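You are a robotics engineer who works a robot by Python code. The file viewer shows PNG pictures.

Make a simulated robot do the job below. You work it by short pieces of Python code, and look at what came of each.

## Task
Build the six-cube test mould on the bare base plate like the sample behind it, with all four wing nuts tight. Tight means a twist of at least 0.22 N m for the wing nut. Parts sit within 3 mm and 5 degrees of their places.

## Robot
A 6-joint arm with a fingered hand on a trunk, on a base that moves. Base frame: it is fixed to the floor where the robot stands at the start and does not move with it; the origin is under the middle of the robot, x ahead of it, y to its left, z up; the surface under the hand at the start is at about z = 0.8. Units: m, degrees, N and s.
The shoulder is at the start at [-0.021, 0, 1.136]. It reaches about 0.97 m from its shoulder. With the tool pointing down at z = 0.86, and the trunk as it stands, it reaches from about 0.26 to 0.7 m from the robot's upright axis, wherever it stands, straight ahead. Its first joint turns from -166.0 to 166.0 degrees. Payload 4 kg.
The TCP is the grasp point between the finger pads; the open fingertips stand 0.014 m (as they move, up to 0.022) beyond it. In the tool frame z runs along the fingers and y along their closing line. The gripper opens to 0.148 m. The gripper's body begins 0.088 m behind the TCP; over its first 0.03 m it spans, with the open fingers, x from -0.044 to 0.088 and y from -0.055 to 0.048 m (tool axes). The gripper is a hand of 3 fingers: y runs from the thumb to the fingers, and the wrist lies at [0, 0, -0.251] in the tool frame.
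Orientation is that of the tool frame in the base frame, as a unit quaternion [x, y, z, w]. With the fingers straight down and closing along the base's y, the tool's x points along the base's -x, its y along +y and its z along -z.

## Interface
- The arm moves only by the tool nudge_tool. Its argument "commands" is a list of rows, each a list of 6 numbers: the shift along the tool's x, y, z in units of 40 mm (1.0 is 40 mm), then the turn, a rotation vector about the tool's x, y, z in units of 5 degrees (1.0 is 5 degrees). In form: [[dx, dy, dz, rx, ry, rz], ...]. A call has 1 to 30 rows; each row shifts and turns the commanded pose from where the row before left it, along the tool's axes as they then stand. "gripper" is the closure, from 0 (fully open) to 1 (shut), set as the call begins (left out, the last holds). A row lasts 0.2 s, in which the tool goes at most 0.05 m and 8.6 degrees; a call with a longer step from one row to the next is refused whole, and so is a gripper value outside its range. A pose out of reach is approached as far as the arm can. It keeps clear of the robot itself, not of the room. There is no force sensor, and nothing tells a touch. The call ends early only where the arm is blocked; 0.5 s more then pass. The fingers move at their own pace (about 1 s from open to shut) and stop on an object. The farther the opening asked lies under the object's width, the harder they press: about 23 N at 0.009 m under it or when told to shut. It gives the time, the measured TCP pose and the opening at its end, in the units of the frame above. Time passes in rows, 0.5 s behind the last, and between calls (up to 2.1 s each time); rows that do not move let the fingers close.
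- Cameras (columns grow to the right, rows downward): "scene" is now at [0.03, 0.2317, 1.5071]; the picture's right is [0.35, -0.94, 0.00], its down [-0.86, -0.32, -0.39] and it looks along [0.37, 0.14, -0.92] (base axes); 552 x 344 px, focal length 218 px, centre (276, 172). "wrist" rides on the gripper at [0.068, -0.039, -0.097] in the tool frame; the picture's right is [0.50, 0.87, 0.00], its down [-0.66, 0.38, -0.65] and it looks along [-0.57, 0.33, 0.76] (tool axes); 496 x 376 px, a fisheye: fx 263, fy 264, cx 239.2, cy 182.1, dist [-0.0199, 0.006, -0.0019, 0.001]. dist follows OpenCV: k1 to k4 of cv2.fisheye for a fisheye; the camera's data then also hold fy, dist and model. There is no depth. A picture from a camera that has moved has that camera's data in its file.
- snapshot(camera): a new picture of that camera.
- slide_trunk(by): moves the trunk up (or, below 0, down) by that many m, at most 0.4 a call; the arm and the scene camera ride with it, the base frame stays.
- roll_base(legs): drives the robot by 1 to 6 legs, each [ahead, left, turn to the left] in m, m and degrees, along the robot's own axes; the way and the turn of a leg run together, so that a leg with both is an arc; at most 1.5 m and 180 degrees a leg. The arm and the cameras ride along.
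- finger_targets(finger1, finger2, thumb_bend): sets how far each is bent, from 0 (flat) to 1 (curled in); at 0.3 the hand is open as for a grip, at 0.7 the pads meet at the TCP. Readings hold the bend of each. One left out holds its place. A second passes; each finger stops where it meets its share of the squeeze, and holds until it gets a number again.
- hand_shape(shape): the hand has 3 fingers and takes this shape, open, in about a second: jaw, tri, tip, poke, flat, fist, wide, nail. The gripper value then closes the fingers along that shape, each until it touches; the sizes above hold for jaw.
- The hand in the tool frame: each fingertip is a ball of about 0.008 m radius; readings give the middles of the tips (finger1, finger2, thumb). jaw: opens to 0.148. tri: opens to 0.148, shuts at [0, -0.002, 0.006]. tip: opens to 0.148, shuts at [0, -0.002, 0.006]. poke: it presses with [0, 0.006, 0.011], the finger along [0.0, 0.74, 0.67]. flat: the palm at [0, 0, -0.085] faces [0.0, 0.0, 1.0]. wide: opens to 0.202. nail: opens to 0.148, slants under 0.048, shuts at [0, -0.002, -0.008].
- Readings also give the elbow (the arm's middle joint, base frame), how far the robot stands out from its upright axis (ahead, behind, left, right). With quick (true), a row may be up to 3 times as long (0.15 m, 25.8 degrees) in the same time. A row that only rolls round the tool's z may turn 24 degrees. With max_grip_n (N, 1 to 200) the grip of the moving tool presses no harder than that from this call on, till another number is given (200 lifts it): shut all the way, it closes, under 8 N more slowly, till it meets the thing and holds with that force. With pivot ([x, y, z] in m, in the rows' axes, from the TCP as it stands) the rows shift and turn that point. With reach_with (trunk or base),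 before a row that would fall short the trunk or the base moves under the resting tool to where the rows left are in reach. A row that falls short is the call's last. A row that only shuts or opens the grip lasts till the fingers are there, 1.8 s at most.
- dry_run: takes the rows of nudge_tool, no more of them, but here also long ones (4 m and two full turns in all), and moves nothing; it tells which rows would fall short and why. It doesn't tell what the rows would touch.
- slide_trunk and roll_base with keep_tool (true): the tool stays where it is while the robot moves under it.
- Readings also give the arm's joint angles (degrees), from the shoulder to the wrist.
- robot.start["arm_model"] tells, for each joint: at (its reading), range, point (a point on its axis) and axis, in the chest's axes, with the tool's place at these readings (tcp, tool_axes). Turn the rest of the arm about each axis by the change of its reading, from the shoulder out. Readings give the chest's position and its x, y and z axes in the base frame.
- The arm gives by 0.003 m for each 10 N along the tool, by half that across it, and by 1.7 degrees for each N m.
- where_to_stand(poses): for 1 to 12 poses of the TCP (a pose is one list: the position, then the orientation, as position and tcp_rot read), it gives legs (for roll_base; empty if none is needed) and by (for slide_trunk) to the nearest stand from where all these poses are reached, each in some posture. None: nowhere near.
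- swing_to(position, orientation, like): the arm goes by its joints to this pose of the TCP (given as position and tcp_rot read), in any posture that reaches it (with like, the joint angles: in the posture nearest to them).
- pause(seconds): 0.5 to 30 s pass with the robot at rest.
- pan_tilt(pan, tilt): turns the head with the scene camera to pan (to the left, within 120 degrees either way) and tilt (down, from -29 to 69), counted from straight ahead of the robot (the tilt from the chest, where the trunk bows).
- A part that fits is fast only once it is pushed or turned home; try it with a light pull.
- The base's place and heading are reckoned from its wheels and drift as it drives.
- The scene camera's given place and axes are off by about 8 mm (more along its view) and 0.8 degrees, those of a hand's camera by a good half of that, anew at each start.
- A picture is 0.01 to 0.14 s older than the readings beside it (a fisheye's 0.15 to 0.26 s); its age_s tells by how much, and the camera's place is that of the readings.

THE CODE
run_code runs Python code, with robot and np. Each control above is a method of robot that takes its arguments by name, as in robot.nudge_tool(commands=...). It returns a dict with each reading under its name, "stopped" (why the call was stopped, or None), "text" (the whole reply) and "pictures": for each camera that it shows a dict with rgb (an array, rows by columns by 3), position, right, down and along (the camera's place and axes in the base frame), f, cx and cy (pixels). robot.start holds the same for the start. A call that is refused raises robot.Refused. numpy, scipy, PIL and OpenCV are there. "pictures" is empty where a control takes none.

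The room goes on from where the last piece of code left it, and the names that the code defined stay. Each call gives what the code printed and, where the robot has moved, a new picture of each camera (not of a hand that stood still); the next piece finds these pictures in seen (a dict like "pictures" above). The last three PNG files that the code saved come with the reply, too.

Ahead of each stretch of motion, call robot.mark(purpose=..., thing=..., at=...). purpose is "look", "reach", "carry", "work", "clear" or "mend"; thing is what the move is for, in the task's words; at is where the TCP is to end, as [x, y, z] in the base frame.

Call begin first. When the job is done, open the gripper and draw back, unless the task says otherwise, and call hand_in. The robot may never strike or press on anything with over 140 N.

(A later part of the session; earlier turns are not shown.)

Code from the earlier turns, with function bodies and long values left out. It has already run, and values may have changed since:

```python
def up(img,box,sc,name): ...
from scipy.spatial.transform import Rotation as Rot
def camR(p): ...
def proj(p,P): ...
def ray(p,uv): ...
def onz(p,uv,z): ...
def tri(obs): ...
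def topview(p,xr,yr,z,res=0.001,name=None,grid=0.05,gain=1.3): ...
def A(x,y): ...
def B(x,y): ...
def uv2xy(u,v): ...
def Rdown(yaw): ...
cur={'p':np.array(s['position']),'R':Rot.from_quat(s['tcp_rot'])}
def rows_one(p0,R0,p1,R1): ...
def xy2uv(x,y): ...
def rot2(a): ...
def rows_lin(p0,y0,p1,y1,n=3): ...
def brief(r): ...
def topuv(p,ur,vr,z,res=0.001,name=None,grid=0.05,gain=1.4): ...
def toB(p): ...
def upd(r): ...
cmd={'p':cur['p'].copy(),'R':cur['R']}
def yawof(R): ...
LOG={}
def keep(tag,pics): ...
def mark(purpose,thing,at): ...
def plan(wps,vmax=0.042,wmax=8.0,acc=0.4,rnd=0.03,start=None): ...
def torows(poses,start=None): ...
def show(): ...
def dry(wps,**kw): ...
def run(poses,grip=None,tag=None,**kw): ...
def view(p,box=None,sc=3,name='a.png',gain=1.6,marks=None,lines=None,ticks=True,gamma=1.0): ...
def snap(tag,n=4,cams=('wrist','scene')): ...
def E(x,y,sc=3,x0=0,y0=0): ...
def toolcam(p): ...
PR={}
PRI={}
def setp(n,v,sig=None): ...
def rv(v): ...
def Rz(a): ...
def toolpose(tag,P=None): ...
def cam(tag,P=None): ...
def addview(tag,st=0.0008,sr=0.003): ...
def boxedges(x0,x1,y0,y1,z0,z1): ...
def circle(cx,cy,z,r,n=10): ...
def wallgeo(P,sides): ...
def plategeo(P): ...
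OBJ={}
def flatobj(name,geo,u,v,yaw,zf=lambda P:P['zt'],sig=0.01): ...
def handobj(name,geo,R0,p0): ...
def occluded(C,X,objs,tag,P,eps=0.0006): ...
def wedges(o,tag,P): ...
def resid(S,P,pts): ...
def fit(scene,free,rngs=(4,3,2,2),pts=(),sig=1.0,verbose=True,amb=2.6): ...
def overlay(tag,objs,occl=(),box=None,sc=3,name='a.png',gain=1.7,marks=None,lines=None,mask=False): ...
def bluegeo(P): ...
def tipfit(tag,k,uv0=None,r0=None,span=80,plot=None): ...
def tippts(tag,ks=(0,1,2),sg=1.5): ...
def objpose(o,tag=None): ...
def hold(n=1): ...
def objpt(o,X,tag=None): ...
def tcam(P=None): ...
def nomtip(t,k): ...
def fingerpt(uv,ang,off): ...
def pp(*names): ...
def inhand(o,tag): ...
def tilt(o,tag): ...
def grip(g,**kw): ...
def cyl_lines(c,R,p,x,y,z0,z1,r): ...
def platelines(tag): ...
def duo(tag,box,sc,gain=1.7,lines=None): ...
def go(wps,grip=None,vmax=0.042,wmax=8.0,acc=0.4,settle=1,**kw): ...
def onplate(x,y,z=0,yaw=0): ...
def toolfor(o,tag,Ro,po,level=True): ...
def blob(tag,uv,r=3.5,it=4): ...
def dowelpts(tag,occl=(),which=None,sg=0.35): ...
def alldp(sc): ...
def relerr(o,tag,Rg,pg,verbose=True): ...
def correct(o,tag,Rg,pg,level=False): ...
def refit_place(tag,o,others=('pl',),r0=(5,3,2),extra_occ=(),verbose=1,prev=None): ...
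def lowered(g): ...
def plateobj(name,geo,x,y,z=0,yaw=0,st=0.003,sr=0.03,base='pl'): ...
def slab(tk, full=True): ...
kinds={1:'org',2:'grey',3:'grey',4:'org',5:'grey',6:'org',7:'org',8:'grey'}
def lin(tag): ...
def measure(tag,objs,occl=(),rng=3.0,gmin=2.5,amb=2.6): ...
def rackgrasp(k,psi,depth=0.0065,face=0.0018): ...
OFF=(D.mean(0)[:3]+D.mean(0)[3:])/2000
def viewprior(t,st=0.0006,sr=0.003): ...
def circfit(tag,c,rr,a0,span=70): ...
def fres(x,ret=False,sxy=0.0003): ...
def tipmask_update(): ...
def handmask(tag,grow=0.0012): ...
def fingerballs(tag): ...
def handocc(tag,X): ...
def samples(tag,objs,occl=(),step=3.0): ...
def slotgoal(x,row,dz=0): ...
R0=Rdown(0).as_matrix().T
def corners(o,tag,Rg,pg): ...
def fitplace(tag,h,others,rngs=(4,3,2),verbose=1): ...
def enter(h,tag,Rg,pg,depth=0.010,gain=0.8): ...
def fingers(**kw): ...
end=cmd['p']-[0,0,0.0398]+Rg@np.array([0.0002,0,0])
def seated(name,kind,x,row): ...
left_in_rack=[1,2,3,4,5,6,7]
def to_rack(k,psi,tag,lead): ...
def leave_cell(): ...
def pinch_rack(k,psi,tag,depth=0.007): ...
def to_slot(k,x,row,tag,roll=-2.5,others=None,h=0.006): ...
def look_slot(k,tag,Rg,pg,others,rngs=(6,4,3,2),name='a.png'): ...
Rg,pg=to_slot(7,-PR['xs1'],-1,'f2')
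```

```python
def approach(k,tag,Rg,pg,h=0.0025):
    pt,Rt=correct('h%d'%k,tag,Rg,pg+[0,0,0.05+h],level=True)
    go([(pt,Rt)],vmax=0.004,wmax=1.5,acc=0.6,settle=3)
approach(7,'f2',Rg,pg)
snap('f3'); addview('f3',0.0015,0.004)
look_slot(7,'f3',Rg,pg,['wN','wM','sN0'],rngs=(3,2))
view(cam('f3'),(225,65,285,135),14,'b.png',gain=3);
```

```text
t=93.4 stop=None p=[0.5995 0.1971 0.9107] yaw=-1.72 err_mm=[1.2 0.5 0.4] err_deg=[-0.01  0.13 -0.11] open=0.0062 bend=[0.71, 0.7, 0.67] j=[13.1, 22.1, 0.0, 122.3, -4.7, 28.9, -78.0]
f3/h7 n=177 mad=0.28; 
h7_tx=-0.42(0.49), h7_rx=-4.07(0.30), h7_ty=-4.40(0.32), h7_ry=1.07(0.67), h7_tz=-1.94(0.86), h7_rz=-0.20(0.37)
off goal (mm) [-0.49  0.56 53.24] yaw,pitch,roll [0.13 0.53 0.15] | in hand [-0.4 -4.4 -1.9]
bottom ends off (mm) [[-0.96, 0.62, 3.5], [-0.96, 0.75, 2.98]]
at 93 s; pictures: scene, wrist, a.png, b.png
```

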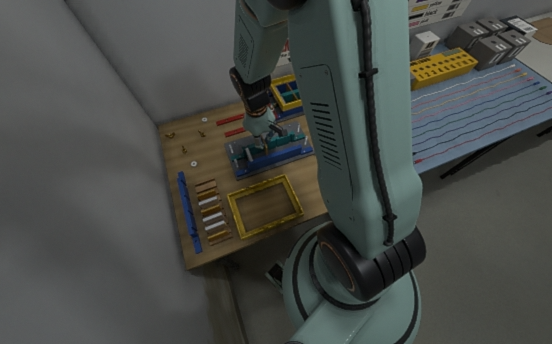

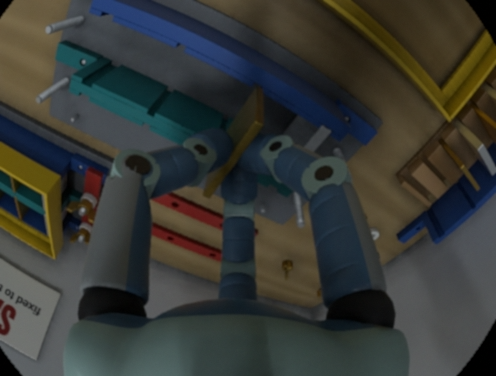

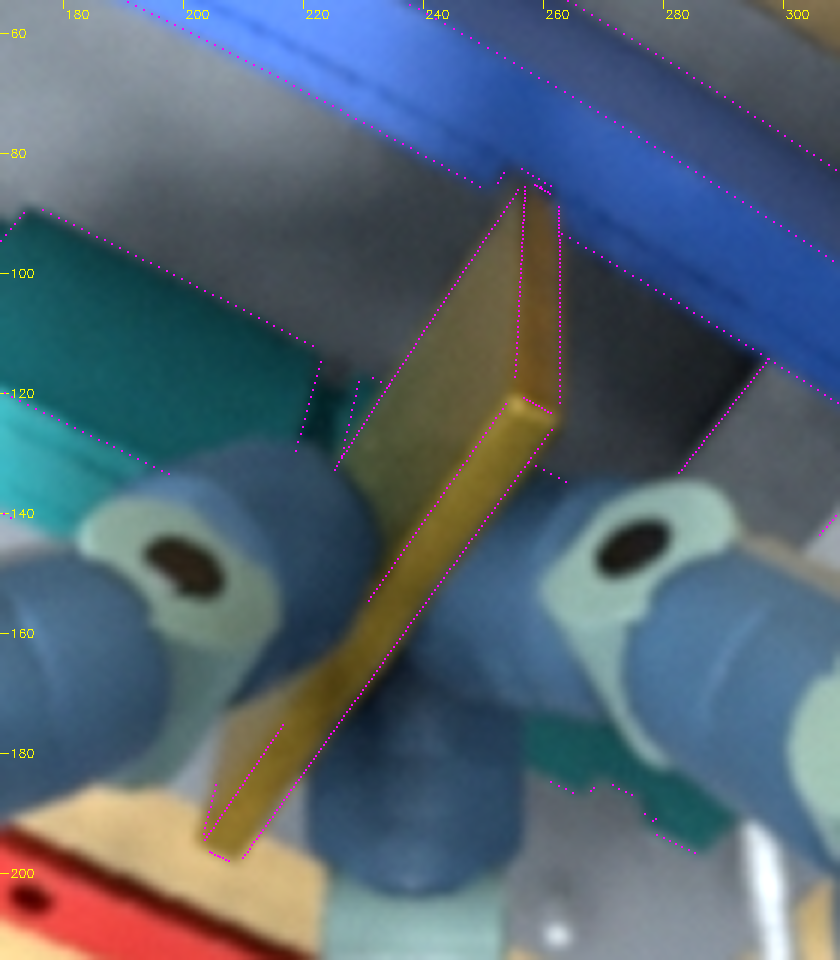

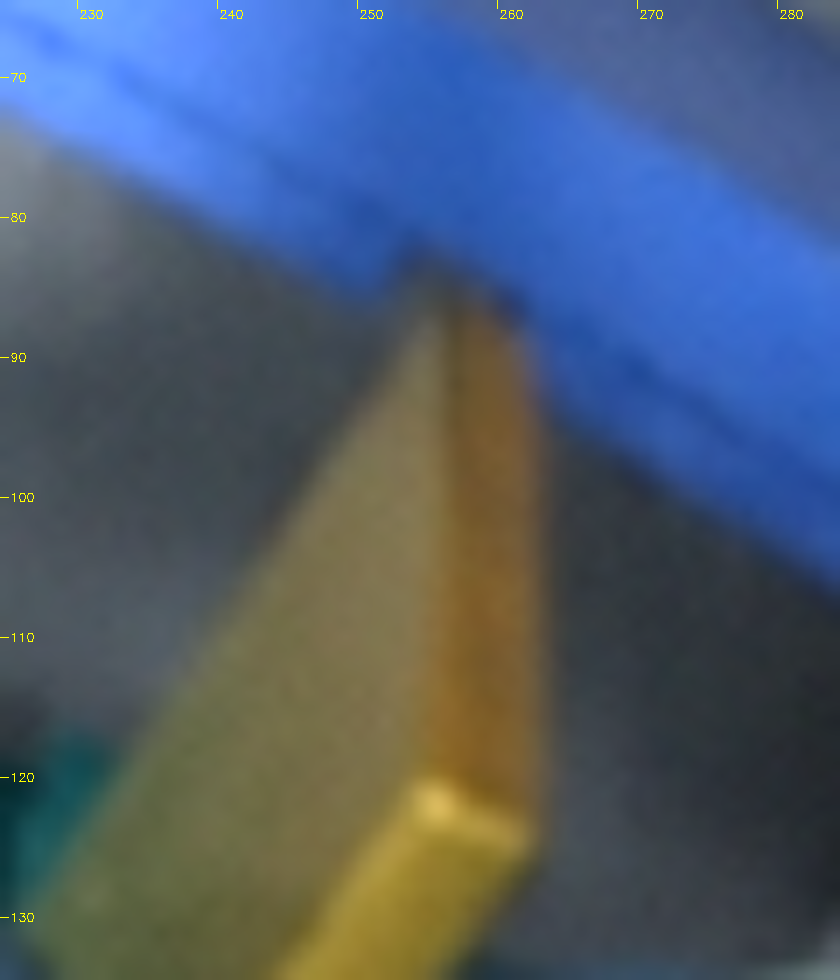

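```python
enter('h7','f3',Rg,pg,gain=0.75)
snap('f4'); addview('f4',0.0015,0.004); print(cur['r']['fingertips'])
look_slot(7,'f4',Rg,pg,['wN','wM','sN0'],rngs=(4,3,2))
```

```text
bottom ends off (mm) [[-0.96, 0.62, 3.5], [-0.96, 0.75, 2.98]]
t=95.5 stop=None p=[0.5987 0.1961 0.8994] yaw=-1.48 err_mm=[-0.4  0.   2.4] err_deg=[-0.02  0.03  0.13] open=0.0064 bend=[0.71, 0.71, 0.67] j=[13.2, 23.9, 0.0, 122.2, -4.9, 27.2, -77.8]
[[0.0052, 0.0031, 0.005], [-0.0055, 0.0055, 0.0046], [0.0001, -0.0125, 0.0049]]
f4/h7 n=155 mad=0.34; 
h7_tx=-0.94(0.71), h7_rx=-3.77(0.38), h7_ty=-4.07(0.44), h7_ry=1.51(0.94), h7_tz=-1.05(1.21), h7_rz=-0.45(0.45)
off goal (mm) [ 1.24  0.33 39.7 ] yaw,pitch,roll [ 0.4   1.09 -0.08] | in hand [-0.9 -4.1 -1.1]
bottom ends off (mm) [[0.3, 0.06, -9.76], [0.29, 0.45, -10.83]]
at 96 s; pictures: scene, wrist, a.png
```

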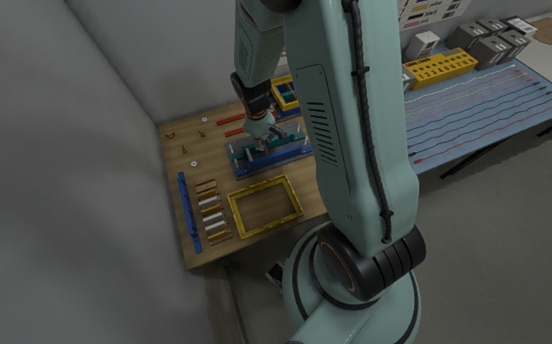

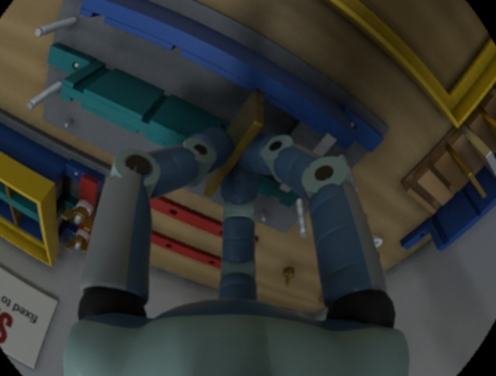

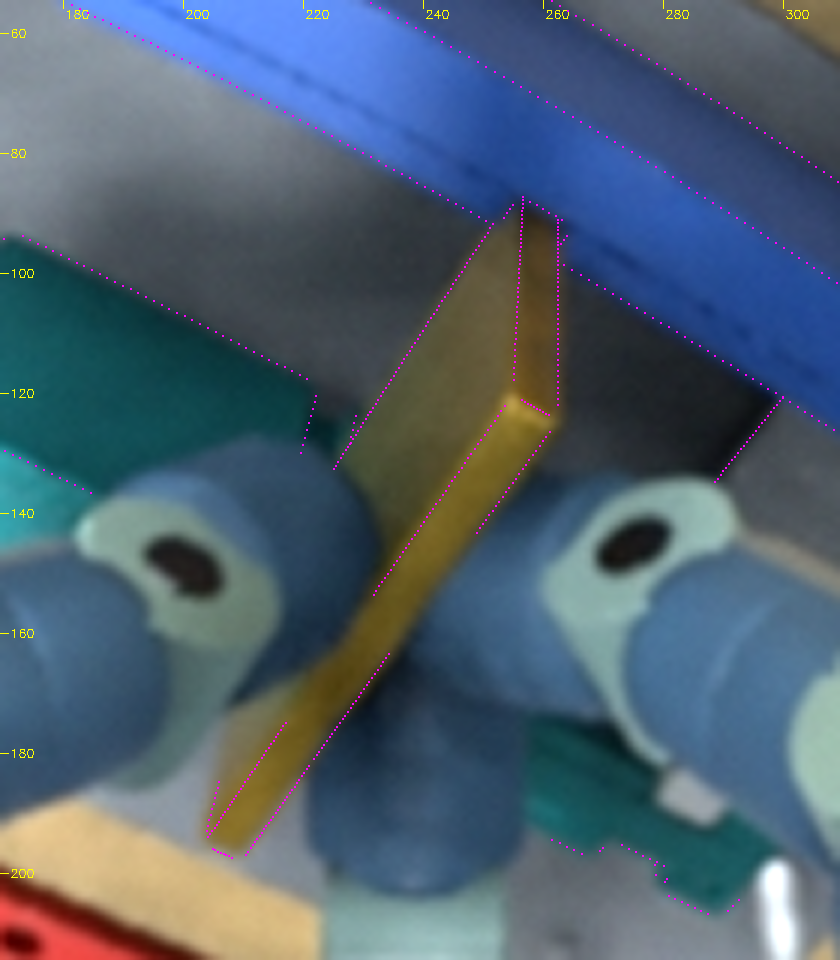

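```python
SEAT=[]
def finish(k,tag,Rg,pg,x,row,nm,others):
    hn='h%d'%k; Ro,po=objpose(hn,tag); d=Rg.T@(po-pg); ztool=toolpose(tag)[1][2]-pg[2]
    rem=0.5*(d[2]+ztool+0.0012)
    end=cmd['p']-[0,0,rem-0.0012]-Rg@np.array([np.clip(d[0]*0.5,-0.0006,0.0006),np.clip(d[1]*0.5,-0.0006,0.0006),0])
    name='grey end plate' if kinds[k]=='grey' else 'orange divider'
    mark('carry',name,end)
    go([(end,cmd['R'])],vmax=0.008,acc=0.4,settle=0)
    mark('clear',name,end+[0,0,0.04])
    fingers(thumb_bend=0.62)
    t=tag+'r'; snap(t); addview(t,0.0015,0.004)
    seated(nm,kinds[k],x,row)
    fit({t:(others,[nm])},[t+'_'],rngs=(4,3,2),verbose=0)
    fit({t:([nm],others)},[nm+'_'],rngs=(4,3,2)); SEAT.append(nm)
    overlay(t,[nm]+others,name='b.png',box=(140,60,340,230),sc=5,gain=2.5)
SEAT.append('sN0')
finish(7,'f4',Rg,pg,-PR['xs1'],-1,'sN1',['wN','wM']+SEAT)
if abs(PR['sN1_tz'])<0.002: to_rack(6,90,'h1',leave_cell())
```

```text
t=97.3 stop=None p=[0.5979 0.196  0.8601] yaw=-1.48 err_mm=[-0.5  0.   1.5] err_deg=[-0.02  0.03  0.13] open=0.0064 bend=[0.71, 0.71, 0.67] j=[13.2, 29.1, 0.0, 122.4, -6.0, 21.8, -76.6]
t=98.2 stop=None p=[0.5982 0.1986 0.8598] yaw=-1.48 err_mm=[-0.2  2.6  1.2] err_deg=[-0.02  0.03  0.13] open=0.0098 bend=[0.71, 0.71, 0.62] j=[13.0, 29.2, 0.0, 122.2, -5.9, 21.9, -76.6]
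[[0.0052, 0.003, 0.0055], [-0.005, 0.0034, 0.0041], [-0.0002, -0.0203, 0.0049]]
f4r/sN1 n=129 mad=0.21; 
sN1_tx=-0.05(0.62), sN1_rx=-0.09(0.26), sN1_ty=-0.45(0.28), sN1_ry=0.07(0.70), sN1_tz=1.21(1.03), sN1_rz=0.25(0.27)
t=101.7 stop=None p=[0.5194 0.4248 0.8825] yaw=89.48 err_mm=[0.3 0.1 0.4] err_deg=[-0.02 -0.16 -0.01] open=0.0075 bend=[0.72, 0.72, 0.62] j=[-18.4, 26.8, 0.0, 120.9, -5.3, 25.8, -137.1]
h1/r6 n=40 mad=0.35; 
r6_u=520.39(0.16), r6_v=424.25(0.36)
tool-cmd [ 0.8  0.4 -0. ]
at 102 s; pictures: scene, wrist, b.png, a.png
```

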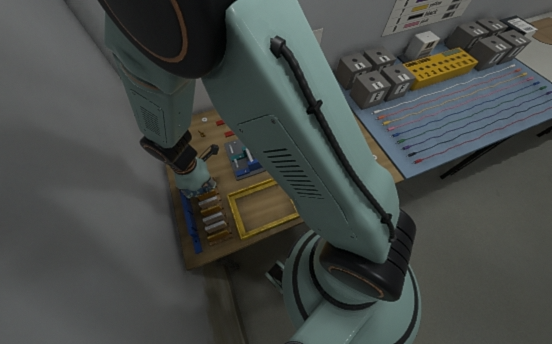

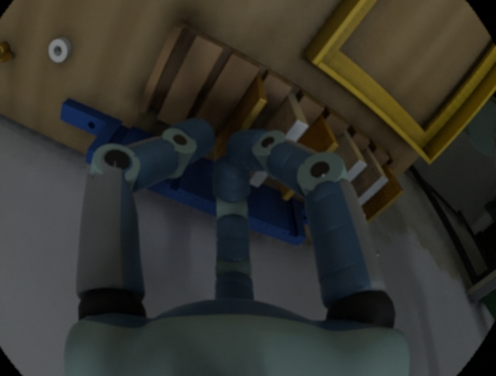

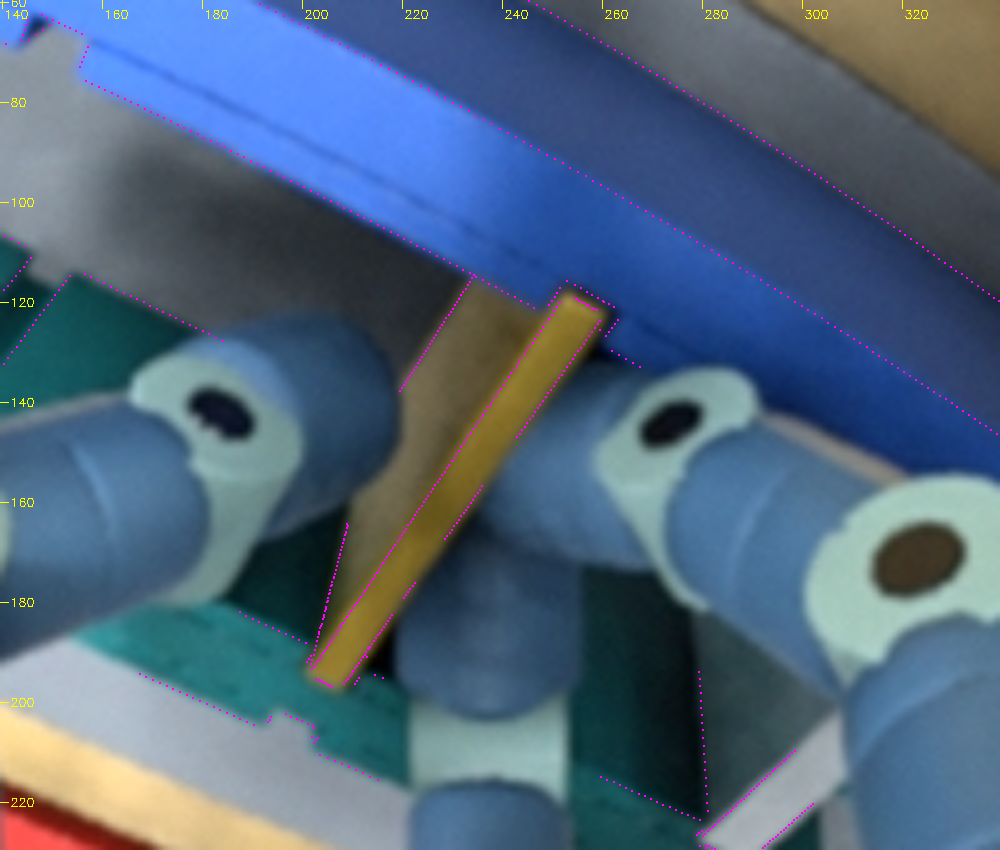

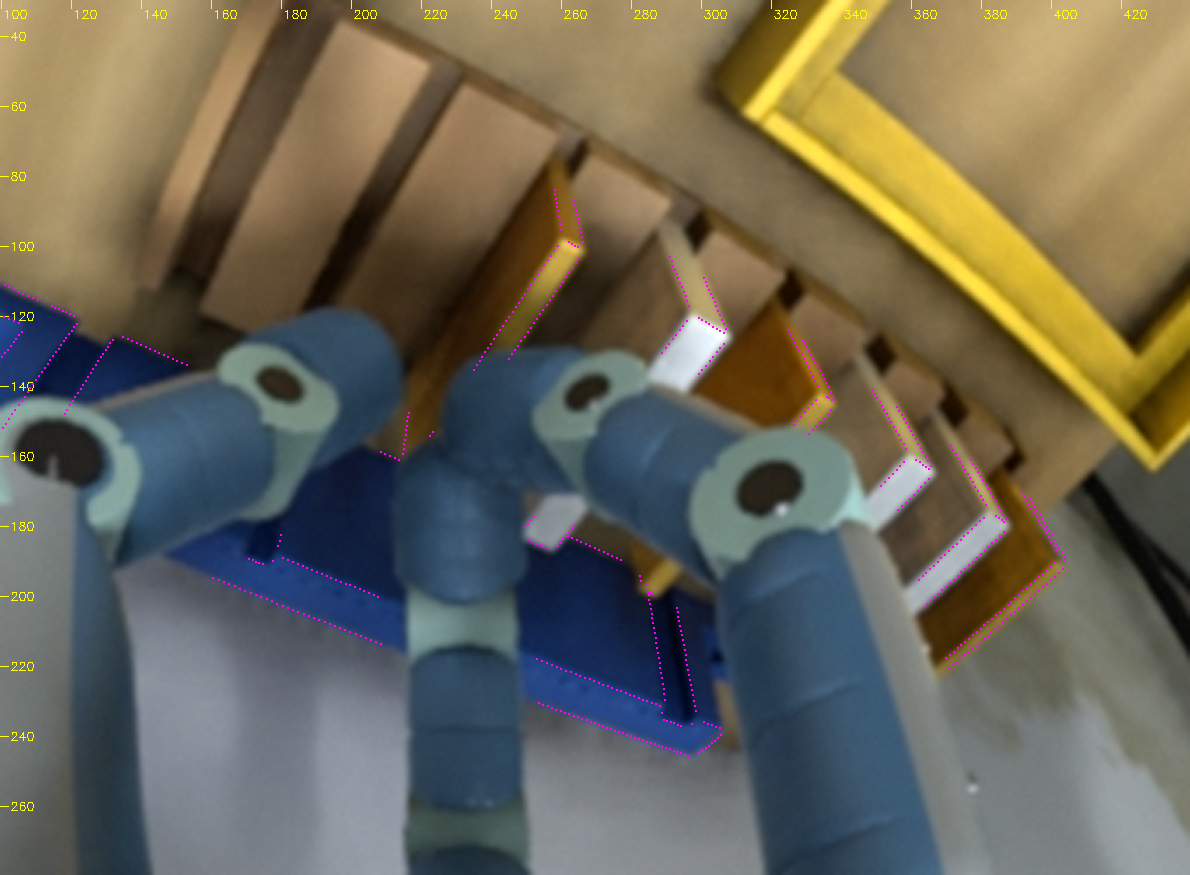

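```python
pinch_rack(6,90,'h1')
Rg,pg=to_slot(6,PR['xs1'],-1,'h2',roll=-3.7,h=0.005)
look_slot(6,'h2',Rg,pg,['wN','wM']+SEAT)
fit({'h2':(SEAT,['wN','wM','h6'])},[x+'_' for x in SEAT],rngs=(3,2))
```

```text
t=103.5 stop=None p=[0.5191 0.4246 0.8564] yaw=89.40 err_mm=[-0.3  0.8  1.5] err_deg=[-0.02 -0.16 -0.19] open=0.0268 bend=[0.62, 0.63, 0.63] j=[-18.2, 30.3, 0.0, 120.8, -6.0, 22.4, -136.4]
[[0.0187, 0.0119, 0.0062], [-0.019, 0.0118, 0.0063], [-0.0002, -0.0224, 0.0062]]
t=105.8 stop=None p=[0.5191 0.4246 0.856 ] yaw=89.40 err_mm=[-0.3  0.8  1.1] err_deg=[-0.02 -0.16 -0.19] open=0.0030 bend=[0.7, 0.7, 0.69] j=[-18.2, 30.4, 0.0, 120.8, -6.1, 22.3, -136.4]
[[0.0065, 0.0055, 0.0046], [-0.0055, 0.0052, 0.0044], [0.0002, -0.0112, 0.0057]]
t=109.5 stop=None p=[0.5975 0.1417 0.9152] yaw=-1.71 err_mm=[-0.3 -0.6  1.8] err_deg=[-0.11 -0.12 -0.16] open=0.0031 bend=[0.7, 0.7, 0.69] j=[20.9, 21.8, 0.0, 122.5, -2.8, 29.1, -87.3]
[[0.0076, 0.0039, 0.0051], [-0.0055, 0.0052, 0.0044], [0.0008, -0.0108, 0.0066]]
h2/h6 n=160 mad=0.17; 
h6_tx=1.11(0.49), h6_rx=-4.27(0.32), h6_ty=-4.50(0.32), h6_ry=0.29(0.67), h6_tz=-1.29(0.88), h6_rz=-1.42(0.35)
off goal (mm) [-1.69  0.62 56.42] yaw,pitch,roll [1.27 0.16 0.44] | in hand [ 1.1 -4.5 -1.3]
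bottom ends off (mm) [[-1.83, 0.37, 6.5], [-1.85, 1.62, 6.34]]
h2/sN0 n=35 mad=0.20; h2/sN1 n=42 mad=0.17; 
sN0_tx=0.43(0.85), sN0_rx=0.33(0.79), sN0_ty=-0.06(1.26), sN0_ry=-0.09(0.83), sN0_tz=-0.02(1.48), sN0_rz=0.14(0.82), sN1_tx=-0.05(0.62), sN1_rx=0.21(0.59), sN1_ty=-0.07(0.86), sN1_ry=-0.05(0.84), sN1_tz=0.08(1.70), sN1_rz=0.13(0.77)
at 110 s; pictures: scene, wrist, a.png
```

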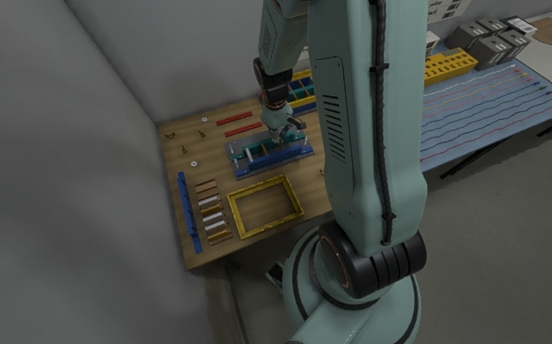

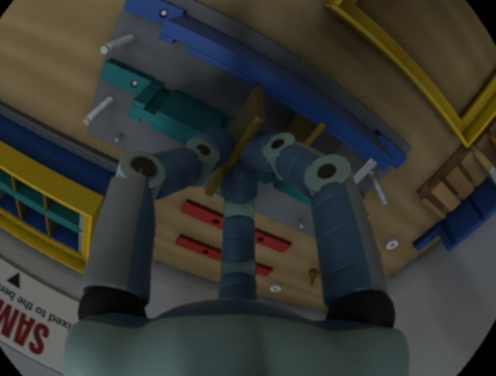

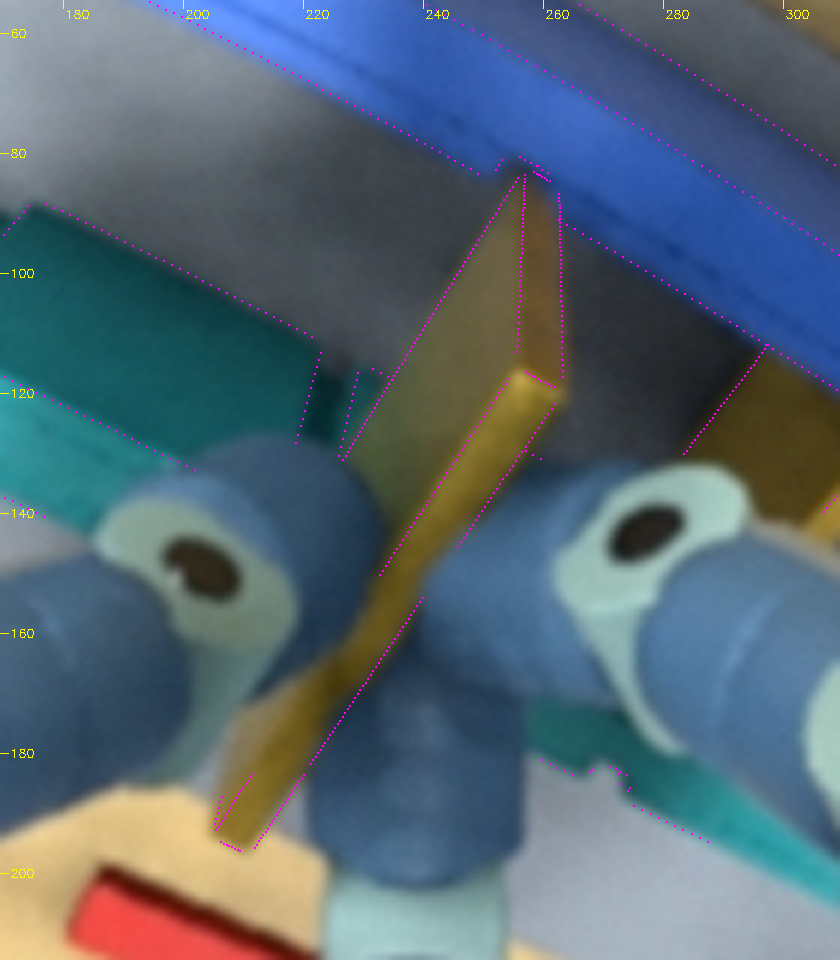

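```python
def insert(k,tag,Rg,pg,x,row,nm,others):
    hn='h%d'%k
    approach(k,tag,Rg,pg)
    t=tag+'a'; snap(t); addview(t,0.0015,0.004); look_slot(k,t,Rg,pg,others,rngs=(3,2))
    c=corners(hn,t,Rg,pg)
    if np.abs(c[:,:2]).max()>0.0016 or abs(c[0,1]-c[1,1])>0.0009: print('NOT ALIGNED'); return False
    p_before=inhand(hn,t)
    enter(hn,t,Rg,pg,gain=0.75)
    t=tag+'b'; snap(t); addview(t,0.0015,0.004); look_slot(k,t,Rg,pg,others,rngs=(4,3,2))
    c=corners(hn,t,Rg,pg); p_after=inhand(hn,t); dang=np.degrees(Rot.from_matrix(p_before[0].T@p_after[0]).magnitude())
    if c[:,2].max()>-0.006 or np.abs(c[:,:2]).max()>0.002 or dang>2.5: print('NOT ENTERED',dang); return False
    finish(k,t,Rg,pg,x,row,nm,others)
    return abs(PR[nm+'_tz'])<0.0025
ok=insert(6,'h2',Rg,pg,PR['xs1'],-1,'sN2',['wN','wM']+SEAT)
if ok: to_rack(5,90,'i1',leave_cell())
```

```text
t=110.6 stop=None p=[0.5985 0.1408 0.9115] yaw=-2.84 err_mm=[-1.  -0.8  2. ] err_deg=[-0.11  0.16 -0.03] open=0.0031 bend=[0.7, 0.7, 0.69] j=[20.7, 22.4, 0.0, 122.1, -3.6, 29.1, -85.2]
h2a/h6 n=165 mad=0.27; 
h6_tx=1.41(0.39), h6_rx=-4.10(0.37), h6_ty=-4.63(0.27), h6_ry=1.13(0.44), h6_tz=-2.05(0.71), h6_rz=-1.43(0.32)
off goal (mm) [-0.83 -0.25 53.75] yaw,pitch,roll [ 0.06  1.11 -0.11] | in hand [ 1.4 -4.6 -2. ]
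bottom ends off (mm) [[-1.79, -0.39, 4.31], [-1.8, -0.32, 3.21]]
bottom ends off (mm) [[-1.79, -0.39, 4.31], [-1.8, -0.32, 3.21]]
NOT ALIGNED
at 111 s; pictures: scene, wrist, a.png
```

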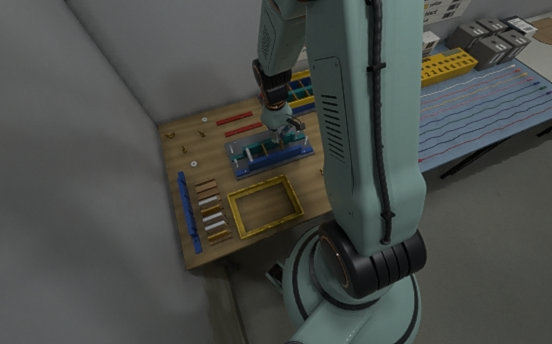

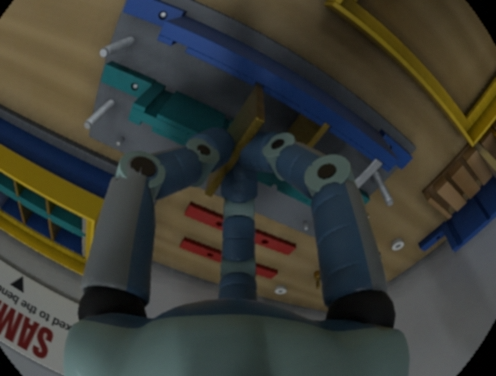

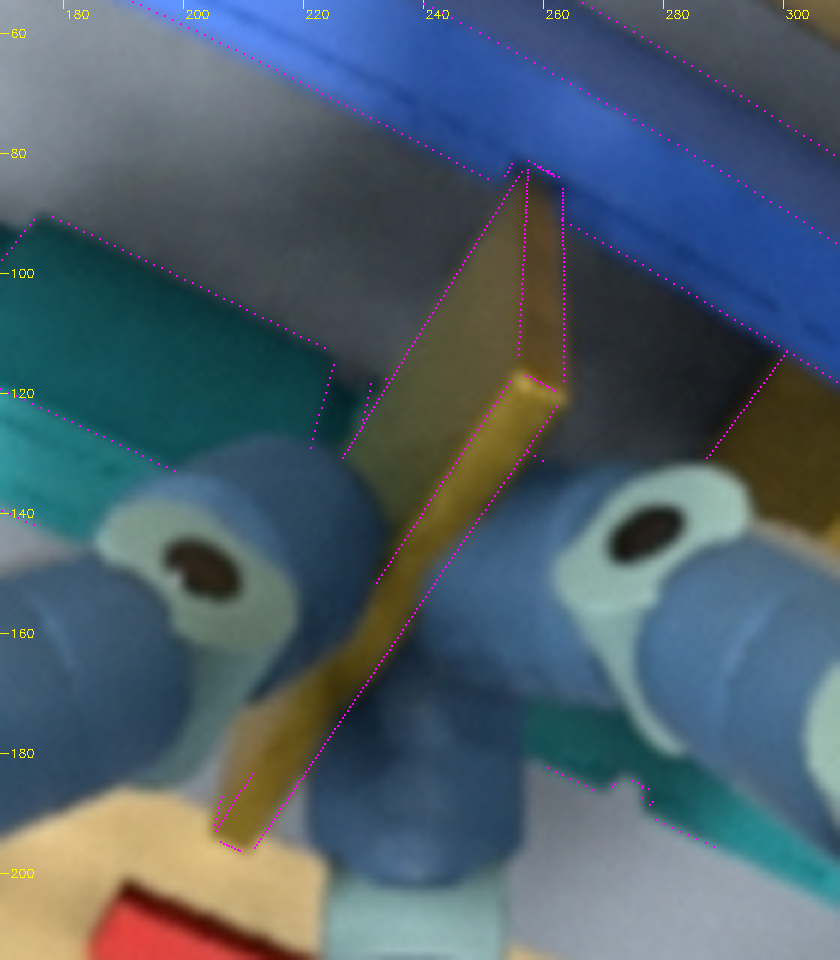

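```python
fit({'h2':(['h6'],['wN','wM'])},['h6_'],rngs=(3,2,1.5))
relerr('h6','h2a',Rg,pg); corners('h6','h2a',Rg,pg)
overlay('h2a',['h6','wN','wM'],name='a.png',box=(225,65,285,135),sc=14,gain=3)
view(cam('h2a'),(225,65,285,135),14,'b.png',gain=3);
```

```text
h2/h6 n=160 mad=0.17; 
h6_tx=1.11(0.49), h6_rx=-4.27(0.32), h6_ty=-4.50(0.31), h6_ry=0.29(0.67), h6_tz=-1.30(0.88), h6_rz=-1.43(0.35)
off goal (mm) [-0.53 -0.19 52.99] yaw,pitch,roll [0.09 0.27 0.05] | in hand [ 1.1 -4.5 -1.3]
bottom ends off (mm) [[-0.76, -0.19, 3.12], [-0.76, -0.1, 2.86]]
at 111 s; pictures: a.png, b.png
```

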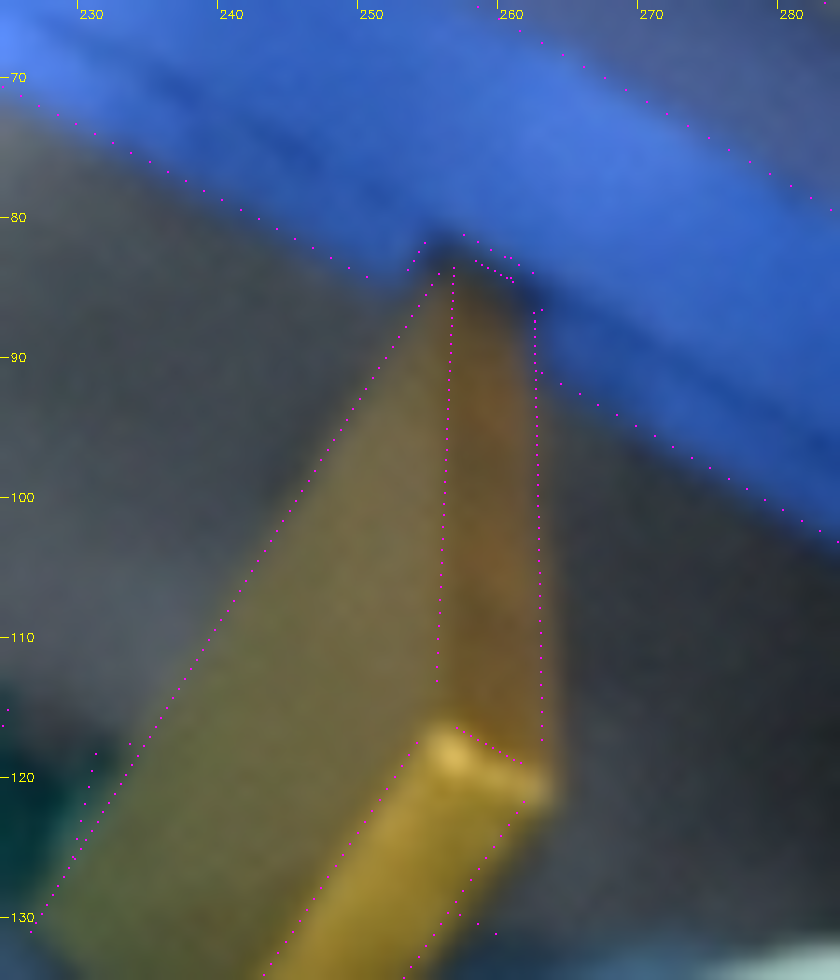

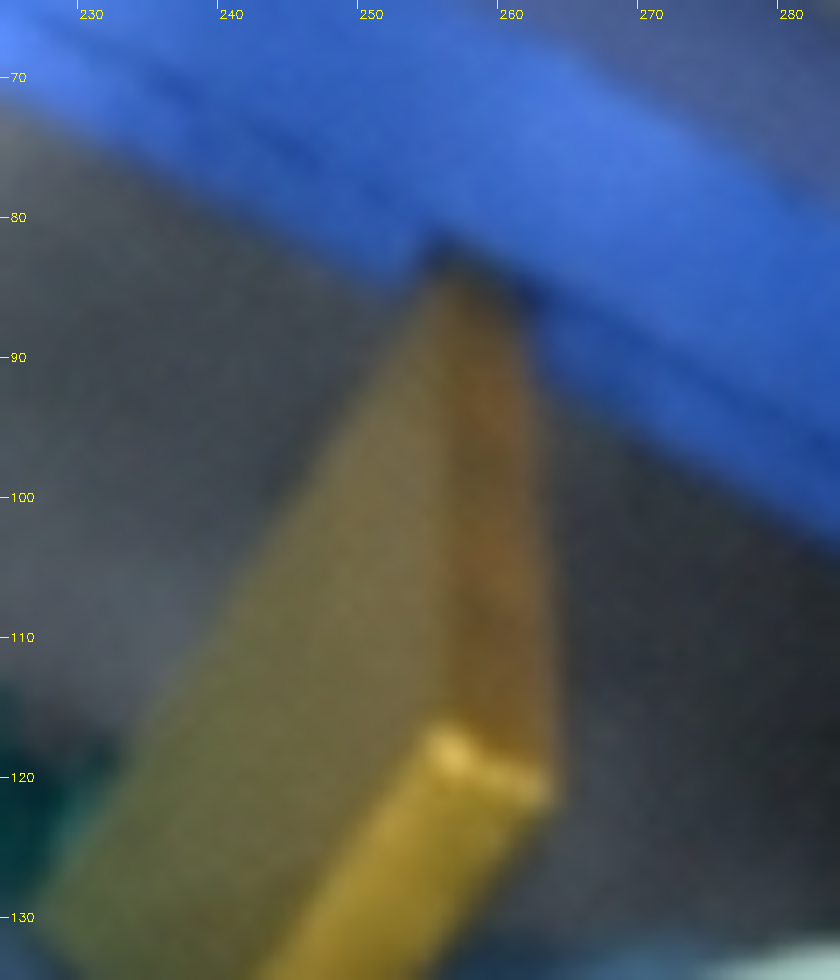

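```python
def insert2(k,tag,t,Rg,pg,x,row,nm,others,gain=0.7):
    hn='h%d'%k; p_before=inhand(hn,t); keepP={n:PR[n] for n in PR if n.startswith(hn+'_')}
    enter(hn,t,Rg,pg,gain=gain)
    t=tag+'b'; snap(t); addview(t,0.0015,0.004); look_slot(k,t,Rg,pg,others,rngs=(4,3,2))
    c=corners(hn,t,Rg,pg); p_after=inhand(hn,t); dang=np.degrees(Rot.from_matrix(p_before[0].T@p_after[0]).magnitude())
    if c[:,2].max()>-0.006 or np.abs(c[:,:2]).max()>0.0022 or dang>2.5: print('NOT ENTERED',dang); return False
    for n,v in keepP.items(): PR[n]=0.5*(PR[n]+v)
    finish(k,t,Rg,pg,x,row,nm,others)
    return abs(PR[nm+'_tz'])<0.0025
def insert(k,tag,Rg,pg,x,row,nm,others):
    hn='h%d'%k
    approach(k,tag,Rg,pg)
    t=tag+'a'; snap(t); addview(t,0.0015,0.004)
    fit({t:(others,[hn])},[t+'_'],rngs=(4,3,2),verbose=0)
    S=measure(t,[hn],others,2.0); res=np.median(np.abs(resid(S,PR,[]))); print('in-hand residual',round(res,2))
    c=corners(hn,t,Rg,pg); overlay(t,[hn]+others,name='a.png',box=(170,55,310,215),sc=6,gain=2.5)
    if res>0.6 or np.abs(c[:,:2]).max()>0.0014 or abs(c[0,1]-c[1,1])>0.0009: print('NOT ALIGNED'); return False
    return insert2(k,tag,t,Rg,pg,x,row,nm,others)
ok=insert2(6,'h2','h2a',Rg,pg,PR['xs1'],-1,'sN2',['wN','wM']+SEAT)
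if ok: to_rack(5,90,'i1',leave_cell())
```

```text
bottom ends off (mm) [[-0.76, -0.19, 3.12], [-0.76, -0.1, 2.86]]
t=112.7 stop=None p=[0.5993 0.1433 0.9014] yaw=-2.96 err_mm=[-0.8  1.6  4.9] err_deg=[-0.24  0.06 -0.14] open=0.0034 bend=[0.7, 0.71, 0.69] j=[20.5, 23.9, 0.0, 122.3, -4.0, 27.4, -84.5]
h2b/h6 n=111 mad=0.45; 
h6_tx=1.39(0.74), h6_rx=-3.10(0.51), h6_ty=-3.88(0.56), h6_ry=-0.69(1.19), h6_tz=-0.28(1.68), h6_rz=-4.08(0.71)
off goal (mm) [-1.52  1.17 40.97] yaw,pitch,roll [ 2.66 -0.54 -1.14] | in hand [ 1.4 -3.9 -0.3]
bottom ends off (mm) [[-0.98, -1.11, -9.29], [-1.04, 1.51, -8.75]]
bottom ends off (mm) [[-0.98, -1.11, -9.29], [-1.04, 1.51, -8.75]]
NOT ENTERED 3.061721940686714
at 113 s; pictures: scene, wrist, a.png
```

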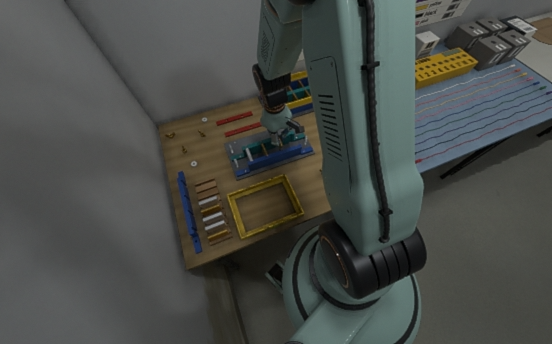

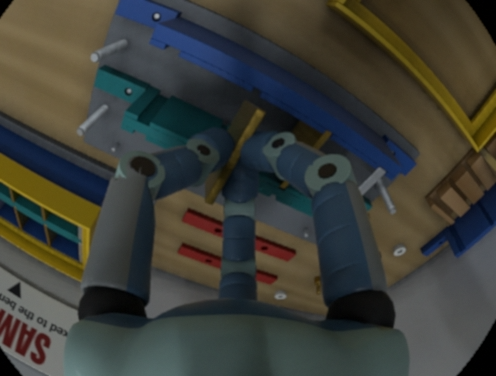

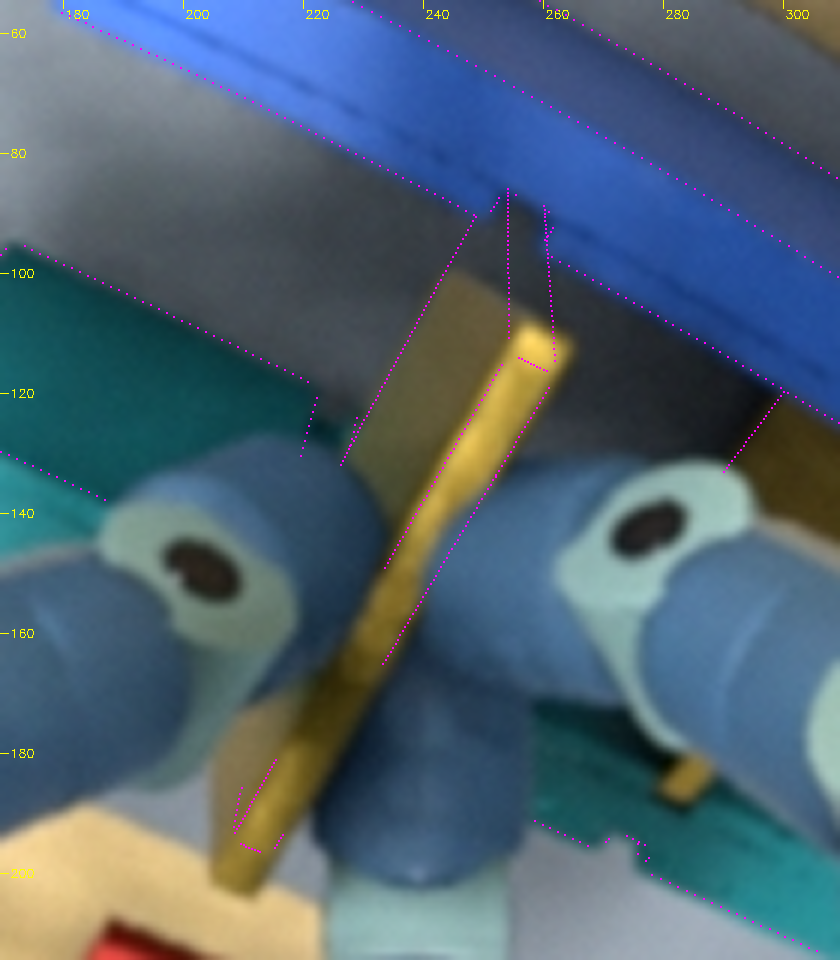

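```python
def slabpt(h,tag,sx,sy,z): return objpt(h,lambda P:np.array([sx*P['pw']/2,sy*P['to' if OBJ[h][0]=='org' else 'tg']/2,-z*P['ph']]),tag)
for k in 'xyz': PRI['h6_r'+k]=(0,0.5); PRI['h6_t'+k]=(PRI['h6_t'+k][0],0.008)
PRI['h6_ty']=(-0.0043,0.001)
Z=lambda x,y:np.array(E(x,y,6,170,55))
t='h2b'
pts=[(t,slabpt('h6',t,-1,-1,0),Z(523,319),0.7),(t,slabpt('h6',t,-1,1,0),Z(574,342),0.7),(t,slabpt('h6',t,1,-1,0),Z(211,882),0.7),(t,slabpt('h6',t,1,1,0),Z(252,899),0.7),(t,slabpt('h6',t,-1,-1,1),Z(449,263),1)]
fit({},['h6_'],rngs=(0,0),pts=pts)
fit({t:(['h6'],['wN','wM'])},['h6_'],rngs=(2,1.5),pts=pts)
relerr('h6',t,Rg,pg); corners('h6',t,Rg,pg); print(cur['r']['fingertips'], toolpose(t)[1]-cmd['p'])
overlay(t,['h6','wN','wM'],name='a.png',box=(170,55,310,215),sc=6,gain=2.5)
view(LOG[t]['scene'],(240,105,320,175),12,'b.png');
```

```text
pts [ 0.6 -0.1 -0.7  0.1  0.  -0.  -0.   0.1  0.1 -0.1]
h6_tx=2.95(0.44), h6_rx=-3.42(0.81), h6_ty=-4.06(0.29), h6_ry=-18.78(0.82), h6_tz=-1.08(0.75), h6_rz=-0.09(0.48)
h2b/h6 n=150 mad=0.26; pts [ 0.6 -0.  -0.8  0.2 -0.1  0.2 -0.1  0.3 -0.1  0.2]
h6_tx=2.90(0.38), h6_rx=-3.42(0.41), h6_ty=-4.06(0.20), h6_ry=-19.00(0.62), h6_tz=-1.12(0.58), h6_rz=-0.06(0.28)
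off goal (mm) [-3.04  1.09 41.81] yaw,pitch,roll [ -0.53 -19.02  -0.92] | in hand [ 2.9 -4.1 -1.1]
bottom ends off (mm) [[14.79, 0.38, -14.66], [11.7, -0.11, 3.76]]
[[0.007, 0.0053, 0.0054], [-0.0058, 0.0034, 0.0048], [0.0005, -0.0104, 0.0054]] [-0.0013  0.001   0.0039]
at 113 s; pictures: a.png, b.png
```

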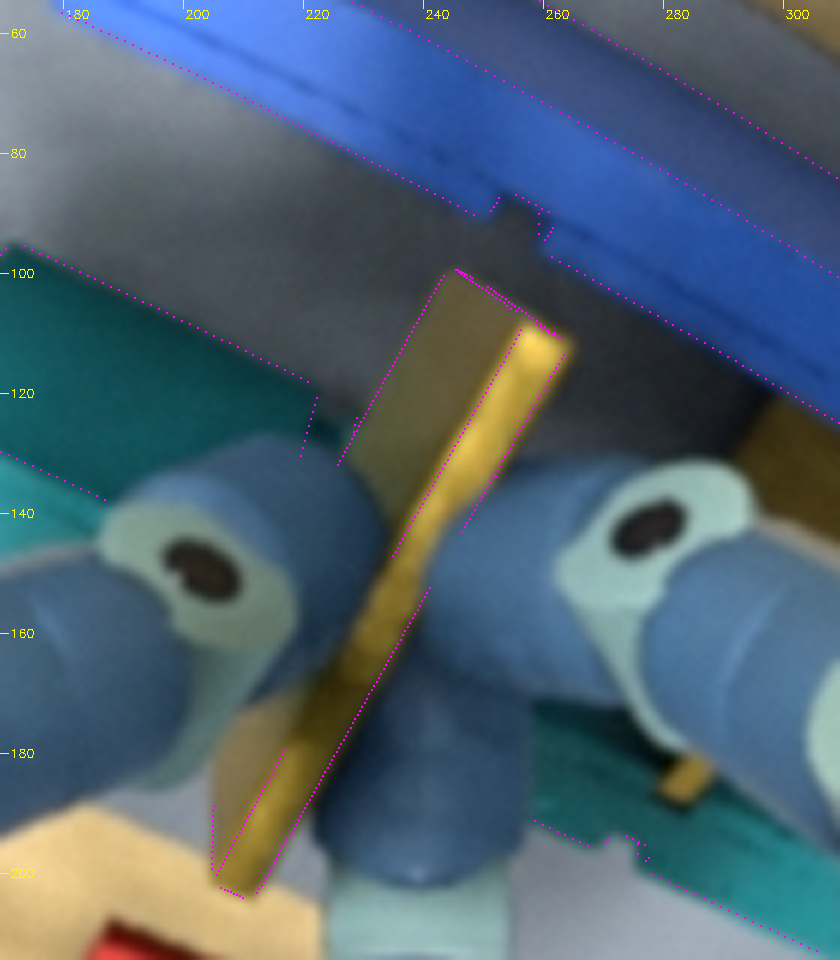

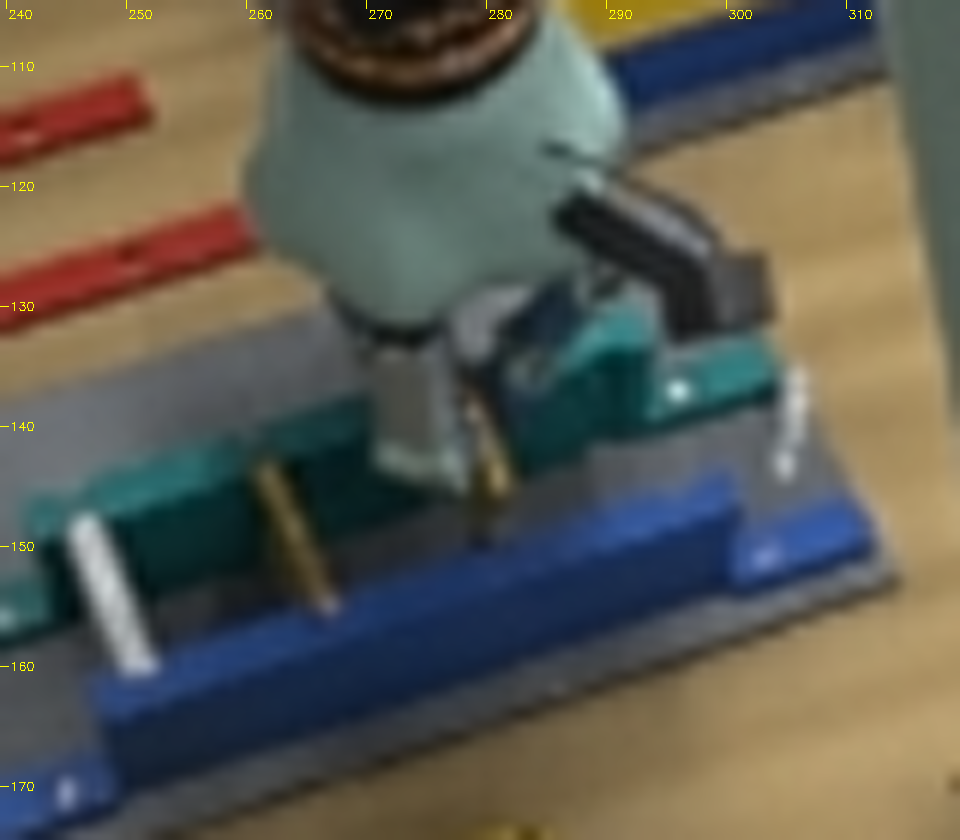

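```python
for t in ['p1','p2','p3','t3','t4','t5','e4','e5','e6','e8','f2','f3','f4','f4r','h2','h2a','h2b']:
    L=LOG[t]; R,p=toolpose(t)
    print('%-4s'%t,'cmd',(L['cp']*1000).round(1),'seen-cmd',((p-L['cp'])*1000).round(2),'rot',np.degrees((Rot.from_matrix(R)*L['cR'].inv()).as_rotvec()).round(2),'read-cmd',((L['p']-L['cp'])*1000).round(1),L['r']['joint angles'])
```

```text
p1   cmd [573.6 166.8 877. ] seen-cmd [ 0.94 -0.45  0.91] rot [-0.37 -0.03  0.22] read-cmd [ 1.  -1.2  2.5] [19.5, 24.7, 0.0, 127.2, 5.5, 21.6, -3.5]
p2   cmd [572.3 165.3 868.2] seen-cmd [1.65 1.02 0.05] rot [ 0.03  0.15 -0.01] read-cmd [-0.7 -0.4 -0.4] [19.9, 26.1, 0.0, 127.2, 7.3, 20.5, -13.2]
p3   cmd [572.3 165.  852.3] seen-cmd [1.19 1.04 2.27] rot [ 0.08  0.17 -0.08] read-cmd [0.5 0.6 3.7] [19.7, 28.3, 0.0, 126.9, 7.8, 18.6, -13.5]
t3   cmd [639.  164.4 897.6] seen-cmd [1.51 0.57 1.  ] rot [-0.05  0.14  0.1 ] read-cmd [ 1.5 -0.3  1.1] [19.9, 27.6, 0.0, 114.4, 4.4, 31.7, -4.0]
t4   cmd [638.3 163.3 856. ] seen-cmd [1.26 1.57 0.07] rot [-0.27  0.32  0.16] read-cmd [0.3 0.3 0.8] [19.8, 33.0, 0.0, 114.4, 5.1, 26.3, -4.8]
t5   cmd [639.1 163.7 840. ] seen-cmd [0.7  0.85 3.23] rot [-0.14  0.13 -0.02] read-cmd [1.2 0.2 3.1] [19.6, 34.8, 0.0, 114.0, 5.3, 24.8, -4.3]
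e4   cmd [599.4 254.3 918. ] seen-cmd [0.44 0.21 0.25] rot [-0.22 -0.01  0.11] read-cmd [-0.3  0.3  0.1] [7.5, 21.8, 0.0, 120.5, 1.2, 30.8, -77.7]
e5   cmd [600.2 255.8 910.9] seen-cmd [0.73 0.49 0.24] rot [ 0.03 -0.09  0.07] read-cmd [-0.9 -0.1  1.2] [5.7, 23.3, 0.0, 119.5, -4.1, 31.2, -71.0]
e6   cmd [599.6 255.6 898.6] seen-cmd [0.56 0.77 0.76] rot [ 0.09 -0.06  0.07] read-cmd [-0.2  0.4  0.7] [5.7, 24.7, 0.0, 119.8, -4.3, 29.5, -70.7]
e8   cmd [599.8 255.6 858.8] seen-cmd [1.65 1.71 0.69] rot [ 0.16 -0.09  0.03] read-cmd [0.8 0.7 2.3] [5.6, 30.2, 0.0, 119.4, -5.0, 24.3, -69.8]
f2   cmd [598.7 197.3 914.5] seen-cmd [0.75 0.15 0.45] rot [-0.32 -0.05 -0.05] read-cmd [ 0.8 -0.3  1.3] [13.8, 21.8, 0.0, 121.9, -2.1, 29.9, -81.0]
f3   cmd [598.3 196.6 910.3] seen-cmd [0.55 0.86 0.71] rot [-0.21  0.07 -0.  ] read-cmd [1.2 0.5 0.4] [13.1, 22.1, 0.0, 122.3, -4.7, 28.9, -78.0]
f4   cmd [599.  196.1 897. ] seen-cmd [1.04 0.87 1.31] rot [-0.14  0.18  0.03] read-cmd [-0.4  0.   2.4] [13.2, 23.9, 0.0, 122.2, -4.9, 27.2, -77.8]
f4r  cmd [598.4 195.9 858.6] seen-cmd [0.56 1.64 1.26] rot [-0.08  0.15  0.02] read-cmd [-0.2  2.6  1.2] [13.0, 29.2, 0.0, 122.2, -5.9, 21.9, -76.6]
h2   cmd [597.8 142.3 913.4] seen-cmd [0.46 0.38 1.4 ] rot [-0.14 -0.16 -0.14] read-cmd [-0.3 -0.6  1.8] [20.9, 21.8, 0.0, 122.5, -2.8, 29.1, -87.3]
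h2a  cmd [599.6 141.6 909.5] seen-cmd [-0.09  0.21  1.89] rot [-0.09  0.1  -0.05] read-cmd [-1.  -0.8  2. ] [20.7, 22.4, 0.0, 122.1, -3.6, 29.1, -85.2]
h2b  cmd [600.1 141.7 896.5] seen-cmd [-1.32  0.95  3.91] rot [-0.08  0.13 -0.18] read-cmd [-0.8  1.6  4.9] [20.5, 23.9, 0.0, 122.3, -4.0, 27.4, -84.5]
at 113 s; pictures: none, as the robot has not moved
```

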